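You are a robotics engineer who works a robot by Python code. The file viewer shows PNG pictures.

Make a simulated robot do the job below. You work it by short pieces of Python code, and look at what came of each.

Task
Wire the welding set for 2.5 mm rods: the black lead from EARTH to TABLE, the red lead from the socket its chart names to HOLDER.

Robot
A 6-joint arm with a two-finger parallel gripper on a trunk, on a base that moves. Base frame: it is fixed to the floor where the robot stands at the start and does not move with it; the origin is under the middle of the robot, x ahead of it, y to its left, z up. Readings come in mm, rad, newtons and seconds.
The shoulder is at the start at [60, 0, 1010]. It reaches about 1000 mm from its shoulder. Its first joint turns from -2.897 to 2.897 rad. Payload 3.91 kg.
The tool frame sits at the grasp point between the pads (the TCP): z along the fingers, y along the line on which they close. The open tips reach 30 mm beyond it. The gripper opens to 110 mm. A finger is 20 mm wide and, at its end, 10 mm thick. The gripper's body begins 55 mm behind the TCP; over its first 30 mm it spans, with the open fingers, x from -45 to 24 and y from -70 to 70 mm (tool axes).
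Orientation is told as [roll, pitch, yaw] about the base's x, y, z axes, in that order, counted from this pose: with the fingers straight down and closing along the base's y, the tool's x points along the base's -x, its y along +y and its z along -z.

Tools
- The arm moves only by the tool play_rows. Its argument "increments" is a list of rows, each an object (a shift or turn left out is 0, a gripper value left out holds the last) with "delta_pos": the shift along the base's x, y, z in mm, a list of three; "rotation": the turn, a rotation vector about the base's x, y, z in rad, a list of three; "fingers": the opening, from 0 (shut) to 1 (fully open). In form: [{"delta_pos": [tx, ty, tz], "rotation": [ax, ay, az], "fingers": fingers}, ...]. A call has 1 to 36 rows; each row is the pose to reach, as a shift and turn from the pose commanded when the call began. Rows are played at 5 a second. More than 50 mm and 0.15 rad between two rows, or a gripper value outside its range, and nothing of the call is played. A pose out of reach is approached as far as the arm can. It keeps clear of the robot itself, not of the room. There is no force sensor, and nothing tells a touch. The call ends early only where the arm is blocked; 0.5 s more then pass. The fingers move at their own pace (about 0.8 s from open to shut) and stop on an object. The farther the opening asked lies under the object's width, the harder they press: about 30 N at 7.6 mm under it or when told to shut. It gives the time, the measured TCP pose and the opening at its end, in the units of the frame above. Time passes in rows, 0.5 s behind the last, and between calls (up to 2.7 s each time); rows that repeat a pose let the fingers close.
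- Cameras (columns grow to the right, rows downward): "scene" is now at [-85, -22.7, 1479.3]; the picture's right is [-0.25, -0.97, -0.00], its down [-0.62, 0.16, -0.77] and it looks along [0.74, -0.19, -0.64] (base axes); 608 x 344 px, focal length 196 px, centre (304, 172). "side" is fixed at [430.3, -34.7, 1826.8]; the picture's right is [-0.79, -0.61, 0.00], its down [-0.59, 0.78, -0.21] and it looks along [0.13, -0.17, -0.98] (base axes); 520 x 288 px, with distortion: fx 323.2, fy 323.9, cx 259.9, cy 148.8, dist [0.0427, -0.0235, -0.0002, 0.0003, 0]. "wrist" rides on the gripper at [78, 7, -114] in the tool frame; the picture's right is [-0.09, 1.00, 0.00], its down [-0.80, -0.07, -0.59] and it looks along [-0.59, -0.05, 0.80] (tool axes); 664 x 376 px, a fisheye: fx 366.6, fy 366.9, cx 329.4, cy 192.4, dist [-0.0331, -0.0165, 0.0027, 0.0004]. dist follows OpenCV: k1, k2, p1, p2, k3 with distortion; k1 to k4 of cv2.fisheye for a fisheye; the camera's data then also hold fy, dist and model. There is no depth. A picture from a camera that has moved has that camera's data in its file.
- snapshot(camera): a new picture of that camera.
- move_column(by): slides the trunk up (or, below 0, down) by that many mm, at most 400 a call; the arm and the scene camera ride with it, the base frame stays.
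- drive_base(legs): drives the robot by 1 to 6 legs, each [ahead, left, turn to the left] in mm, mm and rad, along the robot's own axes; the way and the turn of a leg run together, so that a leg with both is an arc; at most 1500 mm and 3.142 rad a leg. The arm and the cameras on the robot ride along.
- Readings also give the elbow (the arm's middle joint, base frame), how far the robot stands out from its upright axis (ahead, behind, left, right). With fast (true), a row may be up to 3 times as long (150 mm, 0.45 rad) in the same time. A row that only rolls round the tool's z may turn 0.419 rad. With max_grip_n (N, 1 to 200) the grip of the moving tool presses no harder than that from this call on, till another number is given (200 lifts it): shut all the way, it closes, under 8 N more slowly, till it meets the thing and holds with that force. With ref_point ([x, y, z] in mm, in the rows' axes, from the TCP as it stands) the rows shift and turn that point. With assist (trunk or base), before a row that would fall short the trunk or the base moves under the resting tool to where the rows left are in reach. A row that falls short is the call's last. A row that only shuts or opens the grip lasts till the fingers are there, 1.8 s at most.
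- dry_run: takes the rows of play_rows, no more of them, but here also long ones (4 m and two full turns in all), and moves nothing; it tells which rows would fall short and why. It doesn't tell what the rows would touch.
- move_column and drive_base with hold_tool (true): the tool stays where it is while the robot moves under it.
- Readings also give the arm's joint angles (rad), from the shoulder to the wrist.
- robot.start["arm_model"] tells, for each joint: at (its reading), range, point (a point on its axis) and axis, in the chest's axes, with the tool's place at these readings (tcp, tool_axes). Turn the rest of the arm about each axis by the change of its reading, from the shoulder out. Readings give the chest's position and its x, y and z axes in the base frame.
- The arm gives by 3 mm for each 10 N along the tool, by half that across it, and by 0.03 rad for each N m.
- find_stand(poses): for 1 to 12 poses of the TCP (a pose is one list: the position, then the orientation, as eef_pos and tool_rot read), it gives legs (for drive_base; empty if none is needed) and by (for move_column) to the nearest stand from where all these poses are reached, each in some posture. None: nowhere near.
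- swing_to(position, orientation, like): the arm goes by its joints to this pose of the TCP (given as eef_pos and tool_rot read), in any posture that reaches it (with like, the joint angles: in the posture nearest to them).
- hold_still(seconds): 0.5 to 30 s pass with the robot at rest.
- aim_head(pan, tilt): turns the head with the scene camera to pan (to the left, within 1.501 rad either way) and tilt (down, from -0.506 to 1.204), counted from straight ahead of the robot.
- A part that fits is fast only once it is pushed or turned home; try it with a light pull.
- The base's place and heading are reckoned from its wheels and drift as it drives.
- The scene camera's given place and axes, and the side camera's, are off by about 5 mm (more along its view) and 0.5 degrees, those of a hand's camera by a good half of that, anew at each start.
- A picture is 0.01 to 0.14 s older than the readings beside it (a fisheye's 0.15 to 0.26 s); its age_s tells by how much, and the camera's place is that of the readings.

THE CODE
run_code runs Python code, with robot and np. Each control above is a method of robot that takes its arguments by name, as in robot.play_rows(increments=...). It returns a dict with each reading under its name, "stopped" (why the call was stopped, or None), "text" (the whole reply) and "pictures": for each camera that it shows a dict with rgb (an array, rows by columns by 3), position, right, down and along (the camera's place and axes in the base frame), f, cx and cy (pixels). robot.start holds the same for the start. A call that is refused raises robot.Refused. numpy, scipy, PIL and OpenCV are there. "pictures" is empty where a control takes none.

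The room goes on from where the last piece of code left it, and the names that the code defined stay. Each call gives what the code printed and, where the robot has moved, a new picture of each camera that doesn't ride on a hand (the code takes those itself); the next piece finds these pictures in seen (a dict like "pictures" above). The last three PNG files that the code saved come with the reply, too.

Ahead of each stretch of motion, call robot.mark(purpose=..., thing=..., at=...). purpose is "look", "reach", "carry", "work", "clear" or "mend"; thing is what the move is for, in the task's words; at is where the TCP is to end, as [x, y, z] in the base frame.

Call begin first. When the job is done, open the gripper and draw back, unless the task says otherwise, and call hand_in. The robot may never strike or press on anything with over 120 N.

Request:
begin()

```text
The code runs in /workdir/runs/start0.
time: 0.0
eef_pos: [297.6, -201.9, 1271.0]
tool_rot: [0.001, 0.001, -0.001]
width: 110.1
joint angles: [0.494, -0.019, 0.0, 1.349, 0.0, 1.812, -0.494]
elbow: [9.2, 27.3, 1438.2]
trunk travel left (down, up): [-425.0, 115.0]
robot x, y, heading: [1.1, -0.3, 0.002]
stands out: [377.0, 280.0, 280.0, 280.0]
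chest position: [0.5, -0.9, 1010.4]
chest axes: [[1.0, 0.0, 0.0001], [0.0, 1.0, 0.0003], [-0.0001, -0.0003, 1.0]]
head pan, tilt: [-0.257, 0.693]
at 0 s; pictures: scene, side
```

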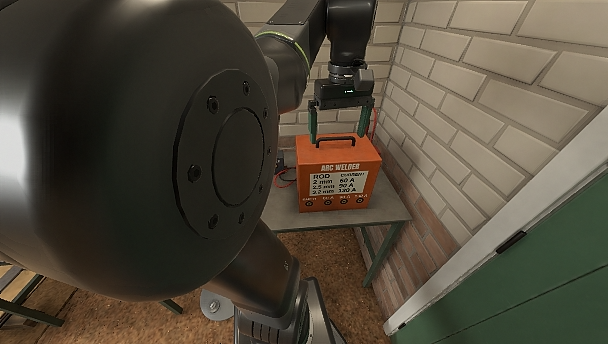

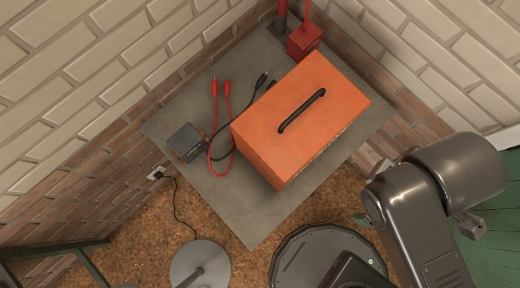

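```python
from PIL import Image
import cv2, json
print({k:v for k,v in robot.start.items() if k not in('pictures','text')})
def save(p,name,s=2,box=None):
    im=Image.fromarray(p['rgb'] if isinstance(p,dict) else p)
    if box: im=im.crop(box)
    im.resize((int(im.width*s),int(im.height*s)),Image.LANCZOS).save(name)
P=robot.start['pictures']
for k,v in P.items(): print(k,{a:b for a,b in v.items() if a!='rgb'})
w=robot.snapshot(camera='wrist')
print(w['text'])
W=w['pictures']['wrist']
print({a:b for a,b in W.items() if a!='rgb'})
save(W,'w.png',2)
save(P['scene'],'sc.png',5,(250,100,450,250))
save(P['side'],'sd.png',4,(120,0,420,260))
```

```text
{'stopped': None, 'time': 0.0, 'eef_pos': [297.6, -201.9, 1271.0], 'tool_rot': [0.001, 0.001, -0.001], 'width': 110.1, 'joint angles': [0.494, -0.019, 0.0, 1.349, 0.0, 1.812, -0.494], 'elbow': [9.2, 27.3, 1438.2], 'trunk travel left (down, up)': [-425.0, 115.0], 'robot x, y, heading': [1.1, -0.3, 0.002], 'stands out': [377.0, 280.0, 280.0, 280.0], 'chest position': [0.5, -0.9, 1010.4], 'chest axes': [[1.0, 0.0, 0.0001], [0.0, 1.0, 0.0003], [-0.0001, -0.0003, 1.0]], 'head pan, tilt': [-0.257, 0.693], 'arm_model': {'at': [0.49306, -0.01868, 0.0, 1.34931, 0.0, 1.81078, -0.49306], 'range': [[-2.86234, 2.86234], [-1.46608, 2.05949], [0.0, 0.0], [0.03491, 2.6529], [-2.86234, 2.86234], [-2.00713, 2.00713], [-3.00197, 3.00197]], 'point': [[60.1, 0.3, -179.9], [60.1, 0.3, 0.1], [58.0, 1.5, 129.1], [9.0, 27.9, 429.1], [118.0, -30.7, 407.9], [296.7, -200.5, 466.2], [296.7, -200.6, 396.2]], 'axis': [[-0.0001, -0.0003, -1.0], [0.4733, 0.8809, -0.0003], [0.0, 0.0, 0.0], [0.4733, 0.8809, -0.0003], [0.8556, -0.4597, 0.2379], [0.4733, 0.8809, -0.0004], [-0.0001, -0.0004, -1.0]], 'slides': [False, False, False, False, False, False, False], 'tcp':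 [296.7, -200.6, 261.2], 'tool_axes': [[-1.0, 0.0, 0.0001], [0.0, 1.0, -0.0004], [-0.0001, -0.0004, -1.0]]}}
scene {'position': array([ -85. ,  -22.7, 1479.3]), 'right': array([-2.530e-01, -9.675e-01, -3.000e-04]), 'down': array([-0.6181,  0.1619, -0.7692]), 'along': array([ 0.7443, -0.1944, -0.639 ]), 'f': 195.6, 'cx': 304.0, 'cy': 172.0, 'age_s': 0.04}
wrist {'position': array([ 218.9, -194.2, 1385. ]), 'right': array([8.720e-02, 9.962e-01, 4.000e-04]), 'down': array([ 0.8004, -0.0703,  0.5953]), 'along': array([ 0.593 , -0.0516, -0.8035]), 'f': 366.6, 'cx': 329.4, 'cy': 192.4, 'fy': 366.9, 'dist': array([-0.0331, -0.0165,  0.0027,  0.0004]), 'model': 'fisheye', 'age_s': 0.178}
side {'position': array([ 430.3,  -34.7, 1826.8]), 'right': array([-0.7937, -0.6084,  0.    ]), 'down': array([-0.5948,  0.7759, -0.2101]), 'along': array([ 0.1278, -0.1667, -0.9777]), 'f': 323.2, 'cx': 259.9, 'cy': 148.8, 'fy': 323.9, 'dist': array([ 0.0427, -0.0235, -0.0002,  0.0003,  0.    ]), 'model': 'radial', 'age_s': 0.098}
taken
{'position': array([ 218.9, -194.2, 1385. ]), 'right': array([8.720e-02, 9.962e-01, 4.000e-04]), 'down': array([ 0.8004, -0.0703,  0.5953]), 'along': array([ 0.593 , -0.0516, -0.8035]), 'f': 366.6, 'cx': 329.4, 'cy': 192.4, 'fy': 366.9, 'dist': array([-0.0331, -0.0165,  0.0027,  0.0004]), 'model': 'fisheye', 'age_s': 0.178}
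at 0 s; pictures: w.png, sc.png, sd.png
```

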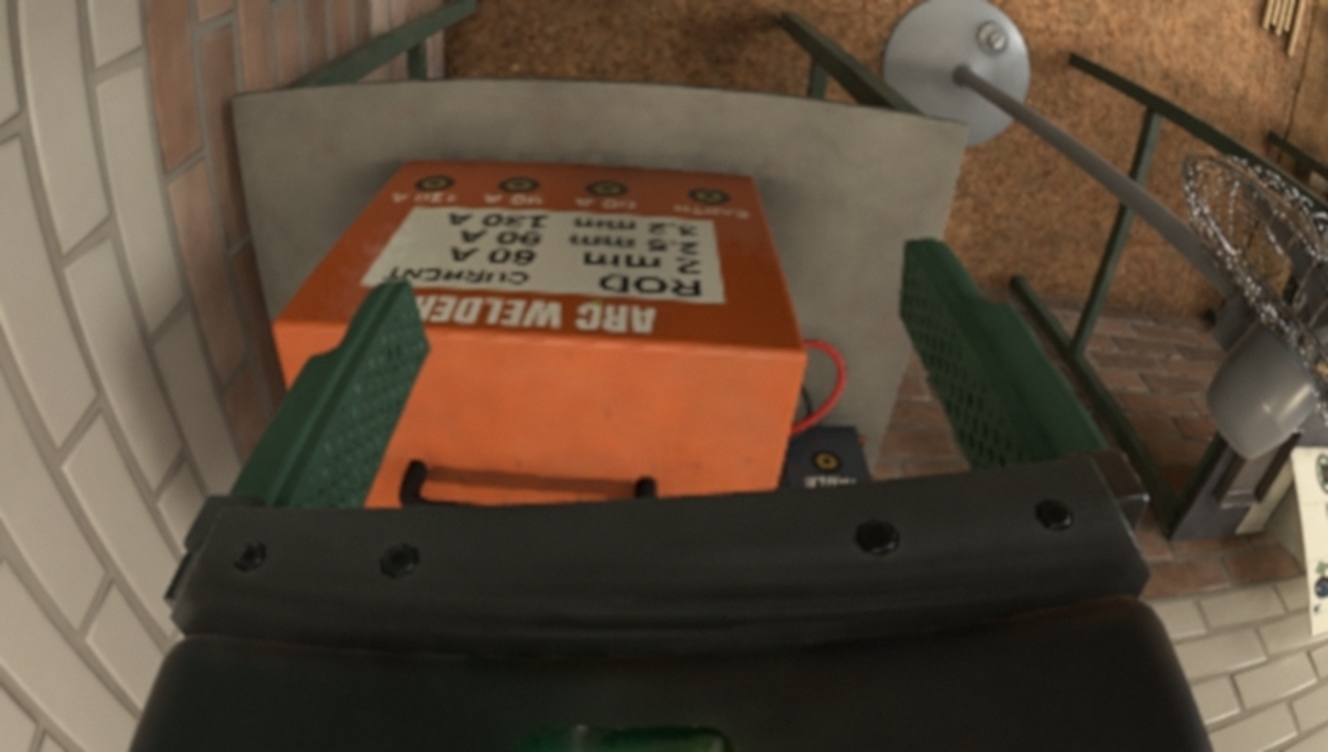

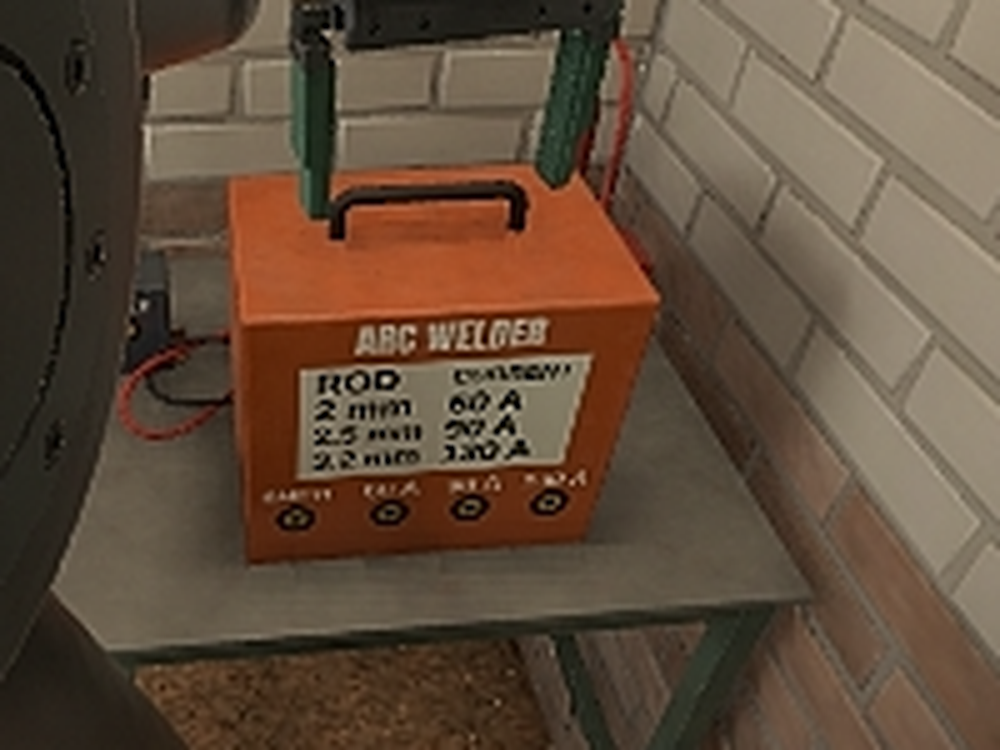

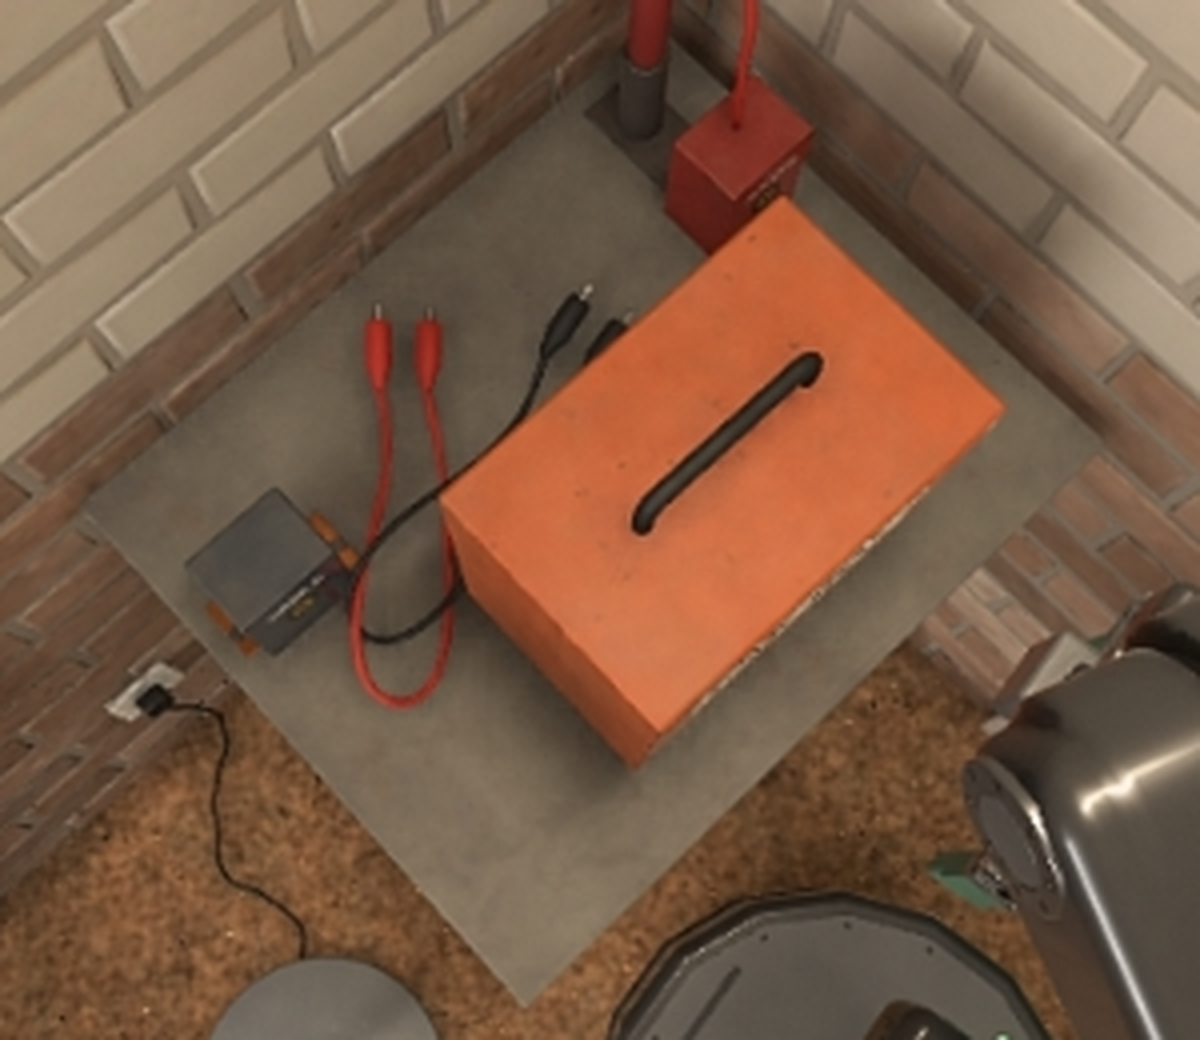

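```python
from scipy.spatial.transform import Rotation as Rot
np.set_printoptions(precision=1,suppress=True,linewidth=160)
def Rc(c): 
    R=np.array([c['right'],c['down'],c['along']],float)
    u,s,vt=np.linalg.svd(R); return u@vt
def K(c): return np.array([[c['f'],0,c['cx']],[0,c.get('fy',c['f']),c['cy']],[0,0,1.]])
def ray(c,uv):
    p=np.array(uv,float).reshape(1,1,2)
    m=c.get('model')
    if m=='fisheye': q=cv2.fisheye.undistortPoints(p,K(c),np.array(c['dist'],float)).ravel()
    elif m=='radial': q=cv2.undistortPoints(p,K(c),np.array(c['dist'],float)).ravel()
    else: q=np.array([(uv[0]-c['cx'])/c['f'],(uv[1]-c['cy'])/c['f']])
    d=Rc(c).T@np.array([q[0],q[1],1.]); return np.array(c['position'],float),d/np.linalg.norm(d)
def proj(c,X):
    X=np.atleast_2d(np.array(X,float)); Y=(X-c['position'])@Rc(c).T
    m=c.get('model'); z=np.zeros(3)
    if m=='fisheye': return cv2.fisheye.projectPoints(Y.reshape(-1,1,3),z,z,K(c),np.array(c['dist'],float))[0].reshape(-1,2)
    if m=='radial': return cv2.projectPoints(Y,z,z,K(c),np.array(c['dist'],float))[0].reshape(-1,2)
    return Y[:,:2]/Y[:,2:]*c['f']+[c['cx'],c['cy']]
def tri(*obs):
    A=np.zeros((3,3));b=np.zeros(3);rs=[ray(c,uv) for c,uv in obs]
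    for o,d in rs:
        M=np.eye(3)-np.outer(d,d);A+=M;b+=M@o
    X=np.linalg.solve(A,b)
    return X,np.array([np.linalg.norm(np.cross(X-o,d)) for o,d in rs])
def onz(c,uv,z):
    o,d=ray(c,uv); return o+d*(z-o[2])/d[2]
def onplane(c,uv,p,n):
    o,d=ray(c,uv); return o+d*((np.array(p)-o)@n)/(d@n)
S=P['scene'];D=P['side'];W0=W
sc=lambda x,y:(250+x/5-.5,100+y/5-.5)
sd=lambda x,y:(120+x/4-.5,y/4-.5)
ww=lambda x,y:(x/2-.5,y/2-.5)
print('top FL',tri((S,sc(241,320)),(D,sd(657,733)),(W0,ww(805,350))))
print('top FR',tri((S,sc(660,298)),(D,sd(1005,407)),(W0,ww(275,323))))
print('top BL',tri((S,sc(229,180)),(D,sd(441,497))))
print('top BR',tri((S,sc(575,165)),(D,sd(785,195))))
print('bot FL',tri((S,sc(249,563)),(D,sd(637,770)),(W0,ww(752,177))))
print('bot FR',tri((S,sc(586,540)),(W0,ww(408,161))))
print('table FR',tri((S,sc(812,598)),(D,sd(1105,443)),(W0,ww(233,97))))
print('table FL',tri((D,sd(526,1005)),(W0,ww(967,125))))
for n,a,b in [('E',(295,518),(708,196)),('60',(390,513),(606,188)),('90',(469,508),(519,185)),('130',(548,503),(434,184))]:
    print(n,tri((S,sc(*a)),(W0,ww(*b))))
print('TABLE',tri((D,sd(303,606)),(W0,ww(826,461))))
```

```text
top FL (array([ 435.1, -135.5, 1072.8]), array([2.1, 2.5, 2.3]))
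top FR (array([ 385.5, -423.2, 1075. ]), array([3.2, 1.4, 1.8]))
top BL (array([ 623.6, -168.9, 1076.1]), array([1.5, 1.5]))
top BR (array([ 573.7, -458.1, 1075.8]), array([2.8, 2.8]))
bot FL (array([ 432.6, -135.9,  817.5]), array([1.4, 2.1, 0.8]))
bot FR (array([ 384.4, -423.8,  817.1]), array([3., 3.]))
table FR (array([ 289.1, -584.7,  805.6]), array([2. , 1.7, 3.1]))
table FL (array([394. ,  57. , 801.2]), array([0., 0.]))
E (array([ 425.3, -175.4,  871.9]), array([0.5, 0.5]))
60 (array([ 411.6, -251.5,  871.8]), array([0.5, 0.5]))
90 (array([ 402.4, -317.3,  869.2]), array([0.8, 0.8]))
130 (array([ 393.2, -385.1,  865.9]), array([0.7, 0.7]))
TABLE (array([707.2, -73.8, 866.1]), array([0.1, 0.1]))
at 0 s; pictures: none, as the robot has not moved
```

```python
for n,a,z in [('tableBL',(84,512),808),('tableFL',(526,1005),808),('tableFR',(1105,443),808),('tableBR',(660,30),808),
 ('r1 tip',(378,305),820),('r1 front',(378,320),820),('r1 back',(379,390),820),('r2 tip',(430,308),820),('r2 f',(430,322),820),('r2 back',(427,392),820),
 ('b1 tip',(590,286),820),('b1 f',(581,298),820),('b1 back',(545,357),820),('b2 tip',(632,313),820),('b2 f',(621,325),820),
 ('red loop',(400,705),813),('black loop',(370,637),813),('cross1',(441,490),815),('cross2',(370,545),815),('cross3',(358,610),815),('cross4',(450,605),815),
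 ('Tbox botFL',(272,656),808),('Tbox botFR',(353,585),808),('Hbox botFL',(710,253),808),('Hbox botBL',(667,211),808)]:
    print(n,onz(D,sd(*a),z))
for z in (880,900,920,940):
    print(z,[onz(D,sd(*a),z) for a in [(249,629),(336,553),(275,488),(186,566)]])
    print(z,[onz(D,sd(*a),z) for a in [(738,199),(812,130),(754,79),(675,148)]])
print(onz(D,sd(765,201),866))
save(D,'a.png',10,(155,105,255,190))
save(D,'b.png',10,(250,0,350,100))
save(D,'c.png',10,(195,60,295,160))
```

```text
tableBL [914.8 -28.2 808. ]
tableFL [394.3  56.4 808. ]
tableFR [ 288.1 -582.3  808. ]
tableBR [ 805.3 -666.5  808. ]
r1 tip [ 835.  -310.7  820. ]
r1 front [ 826.5 -300.3  820. ]
r1 back [ 787.2 -253.1  820. ]
r2 tip [ 798.9 -335.   820. ]
r2 f [ 791.2 -325.3  820. ]
r2 back [ 754.8 -275.8  820. ]
b1 tip [ 704.9 -432.   820. ]
b1 f [ 704.4 -418.9  820. ]
b1 back [ 696.4 -359.2  820. ]
b2 tip [ 662.5 -434.1  820. ]
b2 f [ 663.4 -420.   820. ]
red loop [611.1 -61.4 813. ]
black loop [664.2 -89.1 813. ]
cross1 [ 694.7 -218.2  815. ]
cross2 [ 711.4 -147.3  815. ]
cross3 [ 685.2 -100.1  815. ]
cross4 [ 629.5 -147.9  815. ]
Tbox botFL [717.5 -30.1 808. ]
Tbox botFR [ 703.2 -114.   808. ]
Hbox botFL [ 645.2 -522.7  808. ]
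Hbox botBL [ 697.4 -531.6  808. ]
880 [array([723.8, -35.6, 880. ]), array([ 709.7, -119.7,  880. ]), array([ 778.8, -130.7,  880. ]), array([792.3, -43.6, 880. ])]
880 [array([ 639.7, -539.2,  880. ]), array([ 627.7, -624. ,  880. ]), array([ 691.6, -632.6,  880. ]), array([ 706.1, -544.5,  880. ])]
900 [array([717.6, -35.6, 900. ]), array([ 703.8, -117.9,  900. ]), array([ 771.5, -128.7,  900. ]), array([784.7, -43.4, 900. ])]
900 [array([ 635.3, -528.5,  900. ]), array([ 623.6, -611.5,  900. ]), array([ 686., -620.,  900.]), array([ 700.3, -533.7,  900. ])]
920 [array([711.4, -35.6, 920. ]), array([ 697.9, -116.1,  920. ]), array([ 764.1, -126.7,  920. ]), array([777. , -43.2, 920. ])]
920 [array([ 630.8, -517.9,  920. ]), array([ 619.4, -599.1,  920. ]), array([ 680.5, -607.3,  920. ]), array([ 694.5, -522.9,  920. ])]
940 [array([705.2, -35.5, 940. ]), array([ 692. , -114.3,  940. ]), array([ 756.7, -124.7,  940. ]), array([769.4, -43. , 940. ])]
940 [array([ 626.4, -507.2,  940. ]), array([ 615.2, -586.6,  940. ]), array([ 675. , -594.7,  940. ]), array([ 688.7, -512.2,  940. ])]
[ 624.4 -558.4  866. ]
at 0 s; pictures: a.png, b.png, c.png
```

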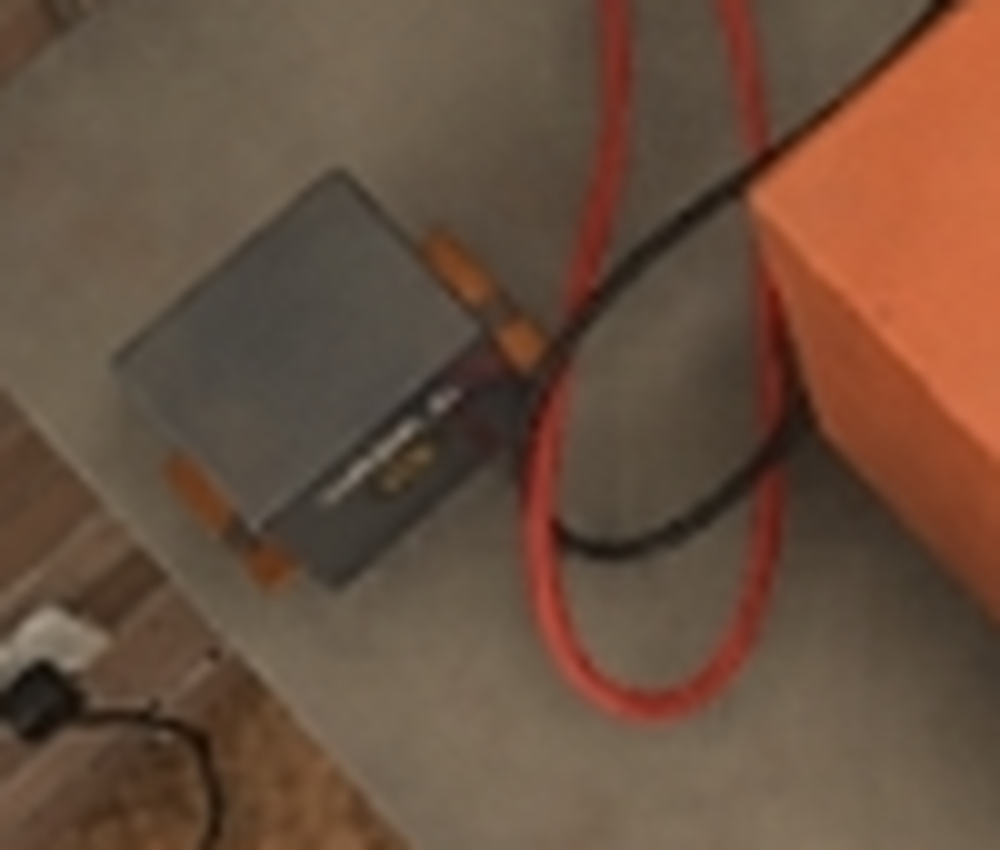

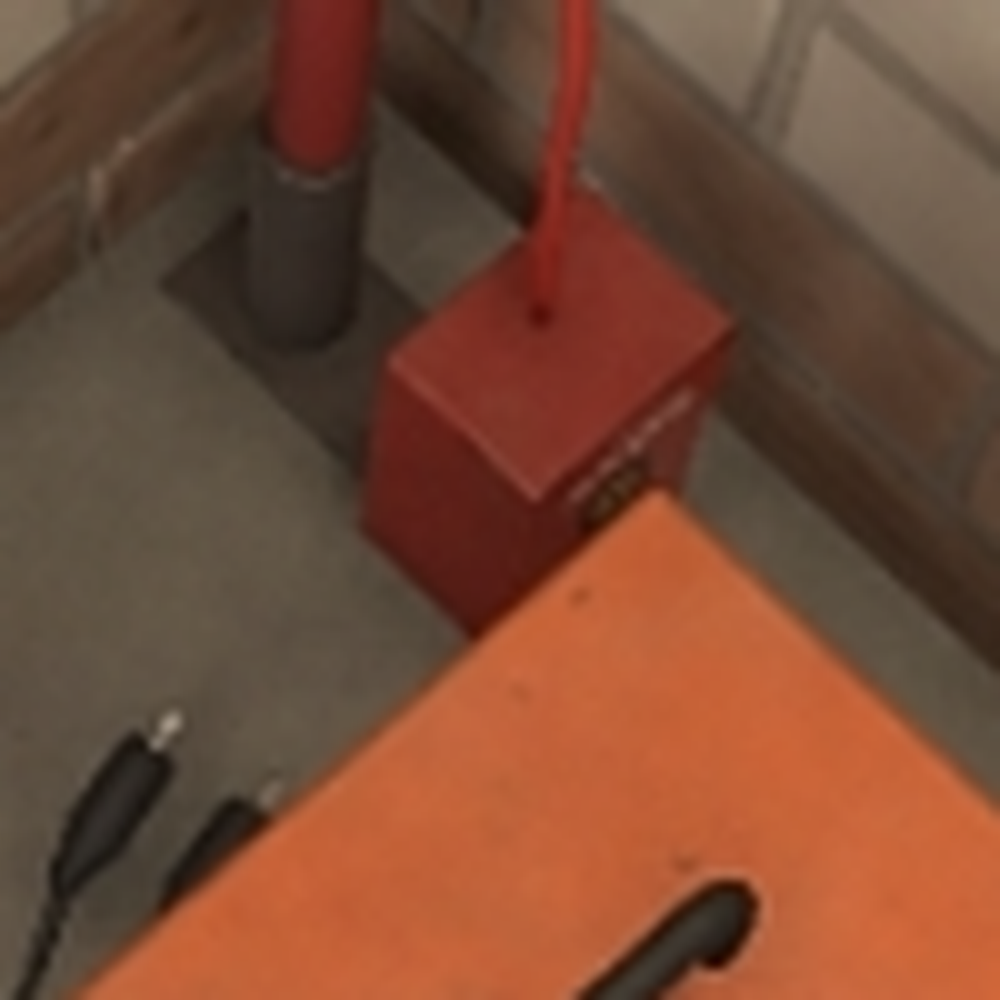

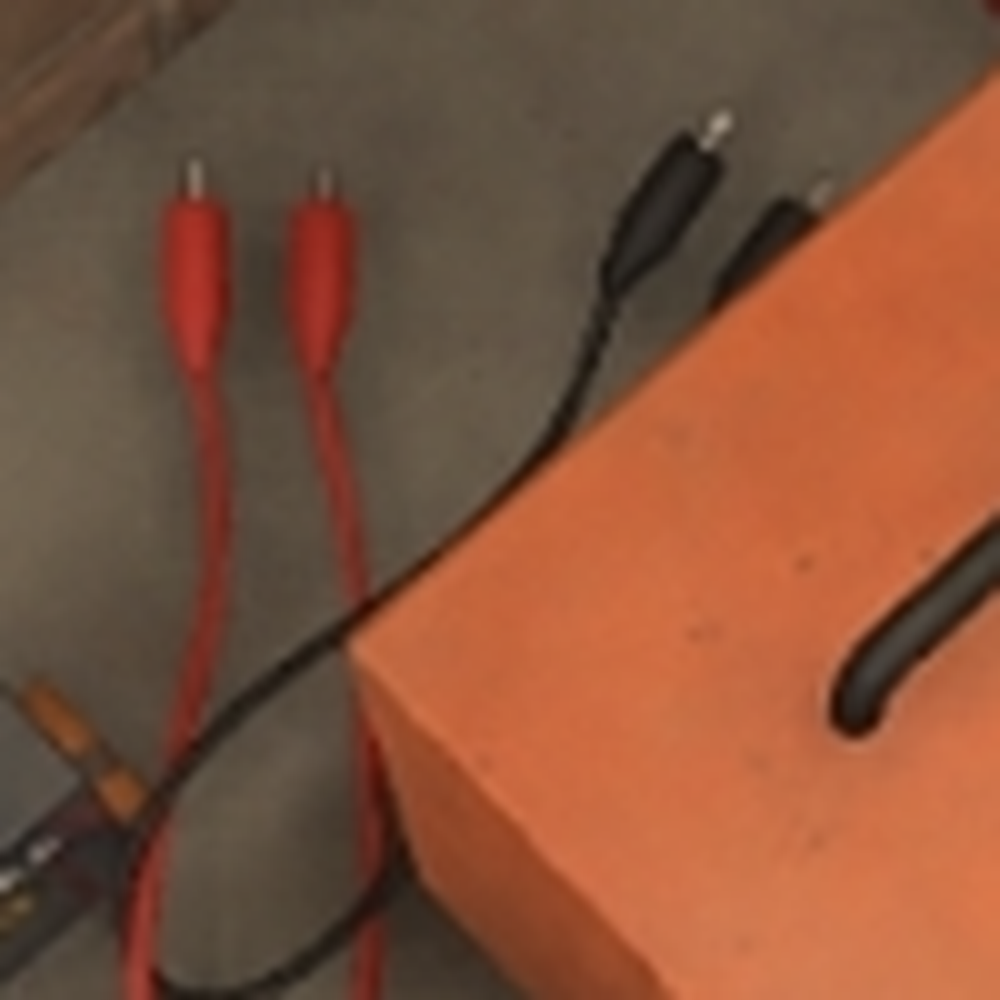

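```python
from PIL import ImageDraw
AM=robot.start['arm_model']
def fk(q,chest=(0.5,-0.9,1010.4),Rch=np.eye(3)):
    T=np.eye(4);Ts=[];pts=[];axs=[]
    for i in range(7):
        p=np.array(AM['point'][i]);a=np.array(AM['axis'][i])
        pts.append(T[:3,:3]@p+T[:3,3]);axs.append(T[:3,:3]@a)
        if np.linalg.norm(a)>0:
            R=Rot.from_rotvec(a/np.linalg.norm(a)*(q[i]-AM['at'][i])).as_matrix()
            M=np.eye(4);M[:3,:3]=R;M[:3,3]=p-R@p;T=T@M
        Ts.append(T.copy())
    tcp=T[:3,:3]@np.array(AM['tcp'])+T[:3,3];Rt=T[:3,:3]@np.array(AM['tool_axes']).T
    c=np.array(chest)
    return np.array(pts)@Rch.T+c,np.array(axs)@Rch.T,Rch@tcp+c,Rch@Rt
pts,axs,tcp,Rt=fk(robot.start['joint angles'])
print(pts,tcp)
def overlay(c,name,s,polys,box=None):
    im=Image.fromarray(c['rgb']);box=box or (0,0,im.width,im.height);im=im.crop(box);im=im.resize((int(im.width*s),int(im.height*s)),Image.LANCZOS);d=ImageDraw.Draw(im)
    for pl in polys:
        uv=(proj(c,pl)+.5-box[:2])*s
        if len(uv)>1:d.line([tuple(x) for x in uv],fill=(0,255,255),width=1)
        if len(uv)<12:
            for x in uv:d.ellipse([x[0]-2,x[1]-2,x[0]+2,x[1]+2],fill=(255,255,0))
    im.save(name)
wc=pts[4]+axs[4]*244.8
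chain=[pts[0],pts[1],pts[3],pts[4],wc,pts[5],pts[6],tcp]
circ=lambda c,r:[np.array(c)+[r*np.cos(t),r*np.sin(t),0] for t in np.linspace(0,2*np.pi,40)]
overlay(D,'a.png',3,[chain[3:],circ([0,0,0],280),circ([0,0,300],280),circ(pts[5],50)])
overlay(S,'b.png',2.5,[chain])
print('fan base',onz(D,(200,268),20),onz(D,(170,270),20),onz(W0,ww(958,70),20))
print('fan head', [ray(W0,ww(*a)) for a in [(1270,400),(1200,160)]])
```

```text
[[  60.6   -0.6  830.5]
 [  60.6   -0.6 1010.5]
 [  58.5    0.6 1139.5]
 [   9.4   27.1 1439.5]
 [ 118.4  -31.6 1418.4]
 [ 296.9 -201.5 1476.8]
 [ 296.8 -201.6 1406.8]] [ 296.8 -201.6 1271.8]
fan base [527.1 358.   20. ] [646.  460.6  20. ] [511.4 366.9  20. ]
fan head [(array([ 218.9, -194.2, 1385. ]), array([ 0.5,  0.7, -0.5])), (array([ 218.9, -194.2, 1385. ]), array([ 0.2,  0.7, -0.7]))]
at 0 s; pictures: a.png, b.png
```

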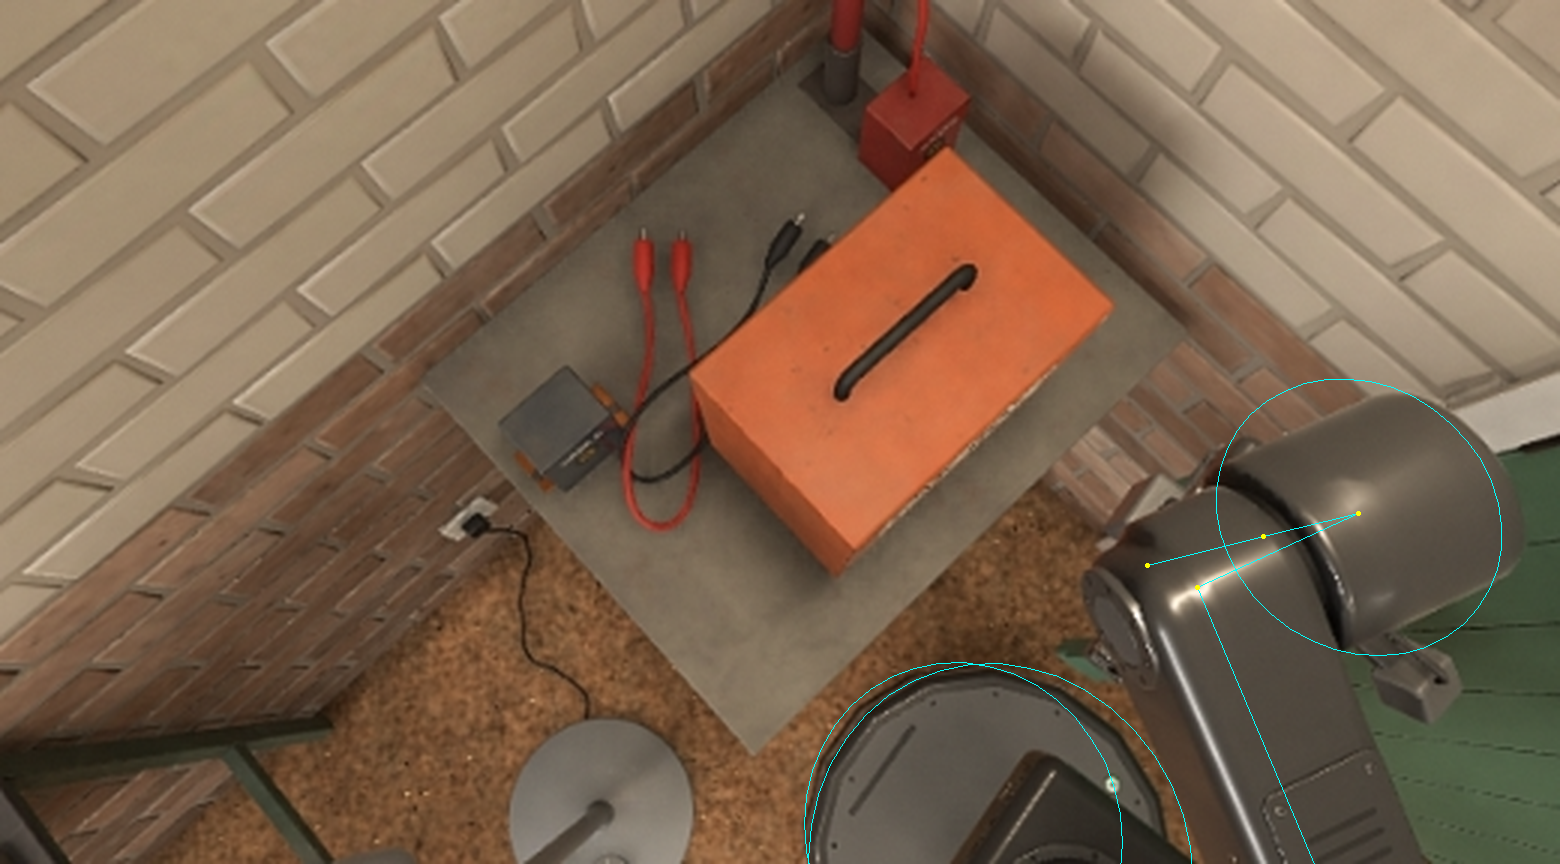

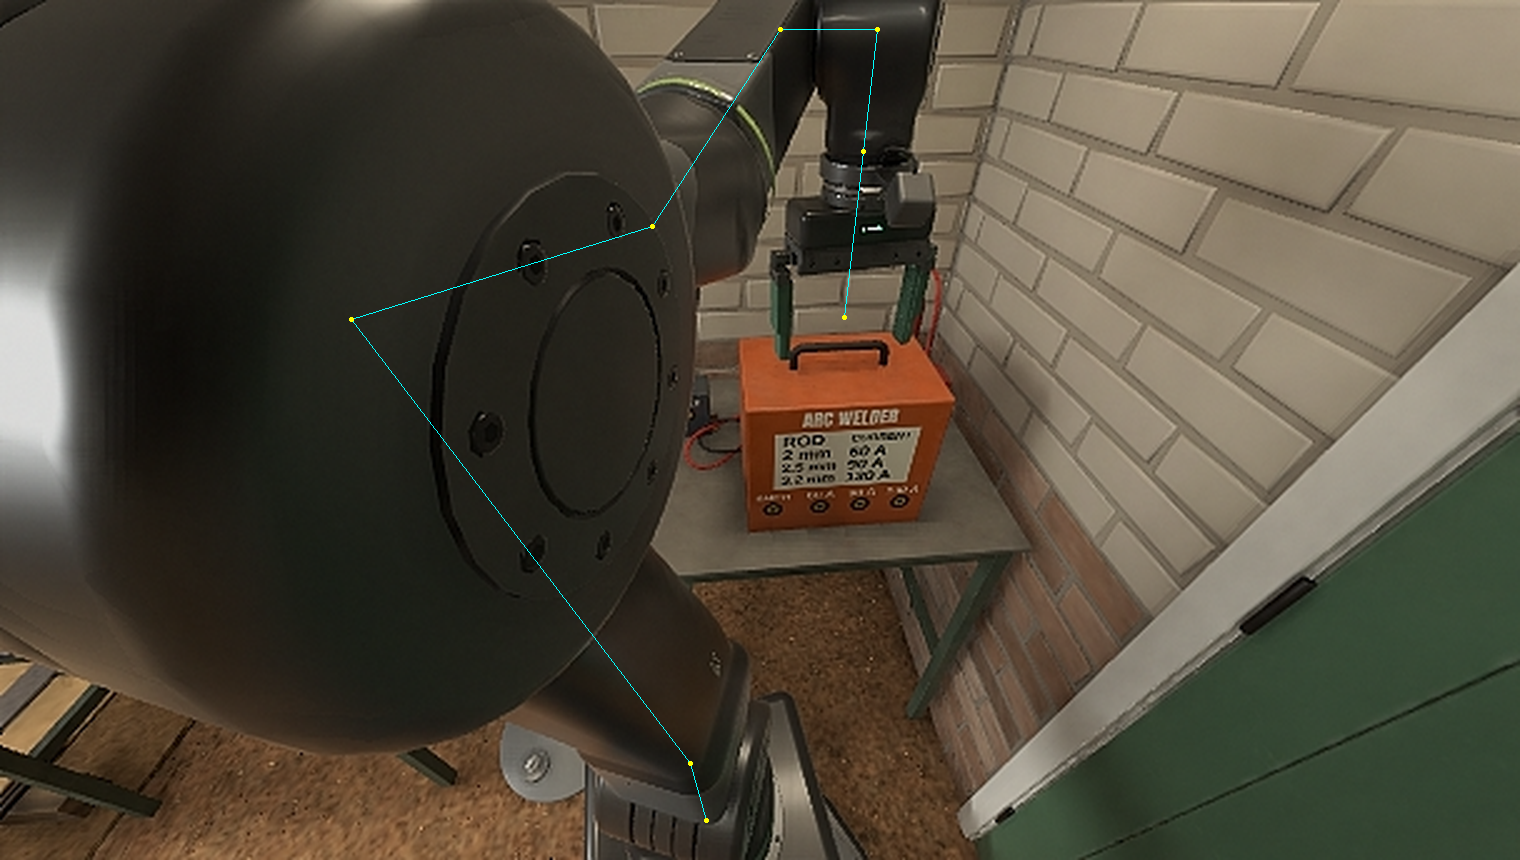

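```python
yawT=np.radians(-9.55)
RT=Rot.from_euler('z',yawT).as_matrix()
toT=lambda X:np.array(X,float)@RT
toB=lambda X:np.array(X,float)@RT.T
s3=lambda x,y:(x/3-.5,y/3-.5); s25=lambda x,y:(x/2.5-.5,y/2.5-.5)
print('back wall',[toT(onz(D,s3(*a),0)) for a in [(335,712),(430,620),(535,515)]])
print('right wall',[toT(onz(S,s25(*a),0)) for a in [(885,572),(910,660),(960,810)]],[toT(onz(W0,ww(*a),0)) for a in [(447,25),(447,75)]],[toT(onz(D,s3(*a),0)) for a in [(1045,485),(1095,540)]])
print('leg feet',toT(onz(S,s25(912,716),0)),toT(onz(W0,ww(472,5),0)),toT(onz(W0,ww(788,17),0)))
save(S,'a.png',10,(330,90,420,180))
save(S,'b.png',6,(250,200,430,344))
save(W0,'c.png',3,(100,0,560,110))
```

```text
back wall [array([910.3, 690.2,   0. ]), array([922., 465.,   0.]), array([940.3, 199.2,   0. ])]
right wall [array([ 883.6, -558.9,    0. ]), array([ 573.7, -546.7,    0. ]), array([ 204. , -550.2,    0. ])] [array([ 454.2, -543.3,    0. ]), array([ 557.1, -543.6,    0. ])] [array([ 321.9, -548.9,    0. ]), array([ 185.8, -541.5,    0. ])]
leg feet [ 421. -502.    0.] [ 414.8 -494.1    0. ] [401.8  96.8   0. ]
at 0 s; pictures: a.png, b.png, c.png
```

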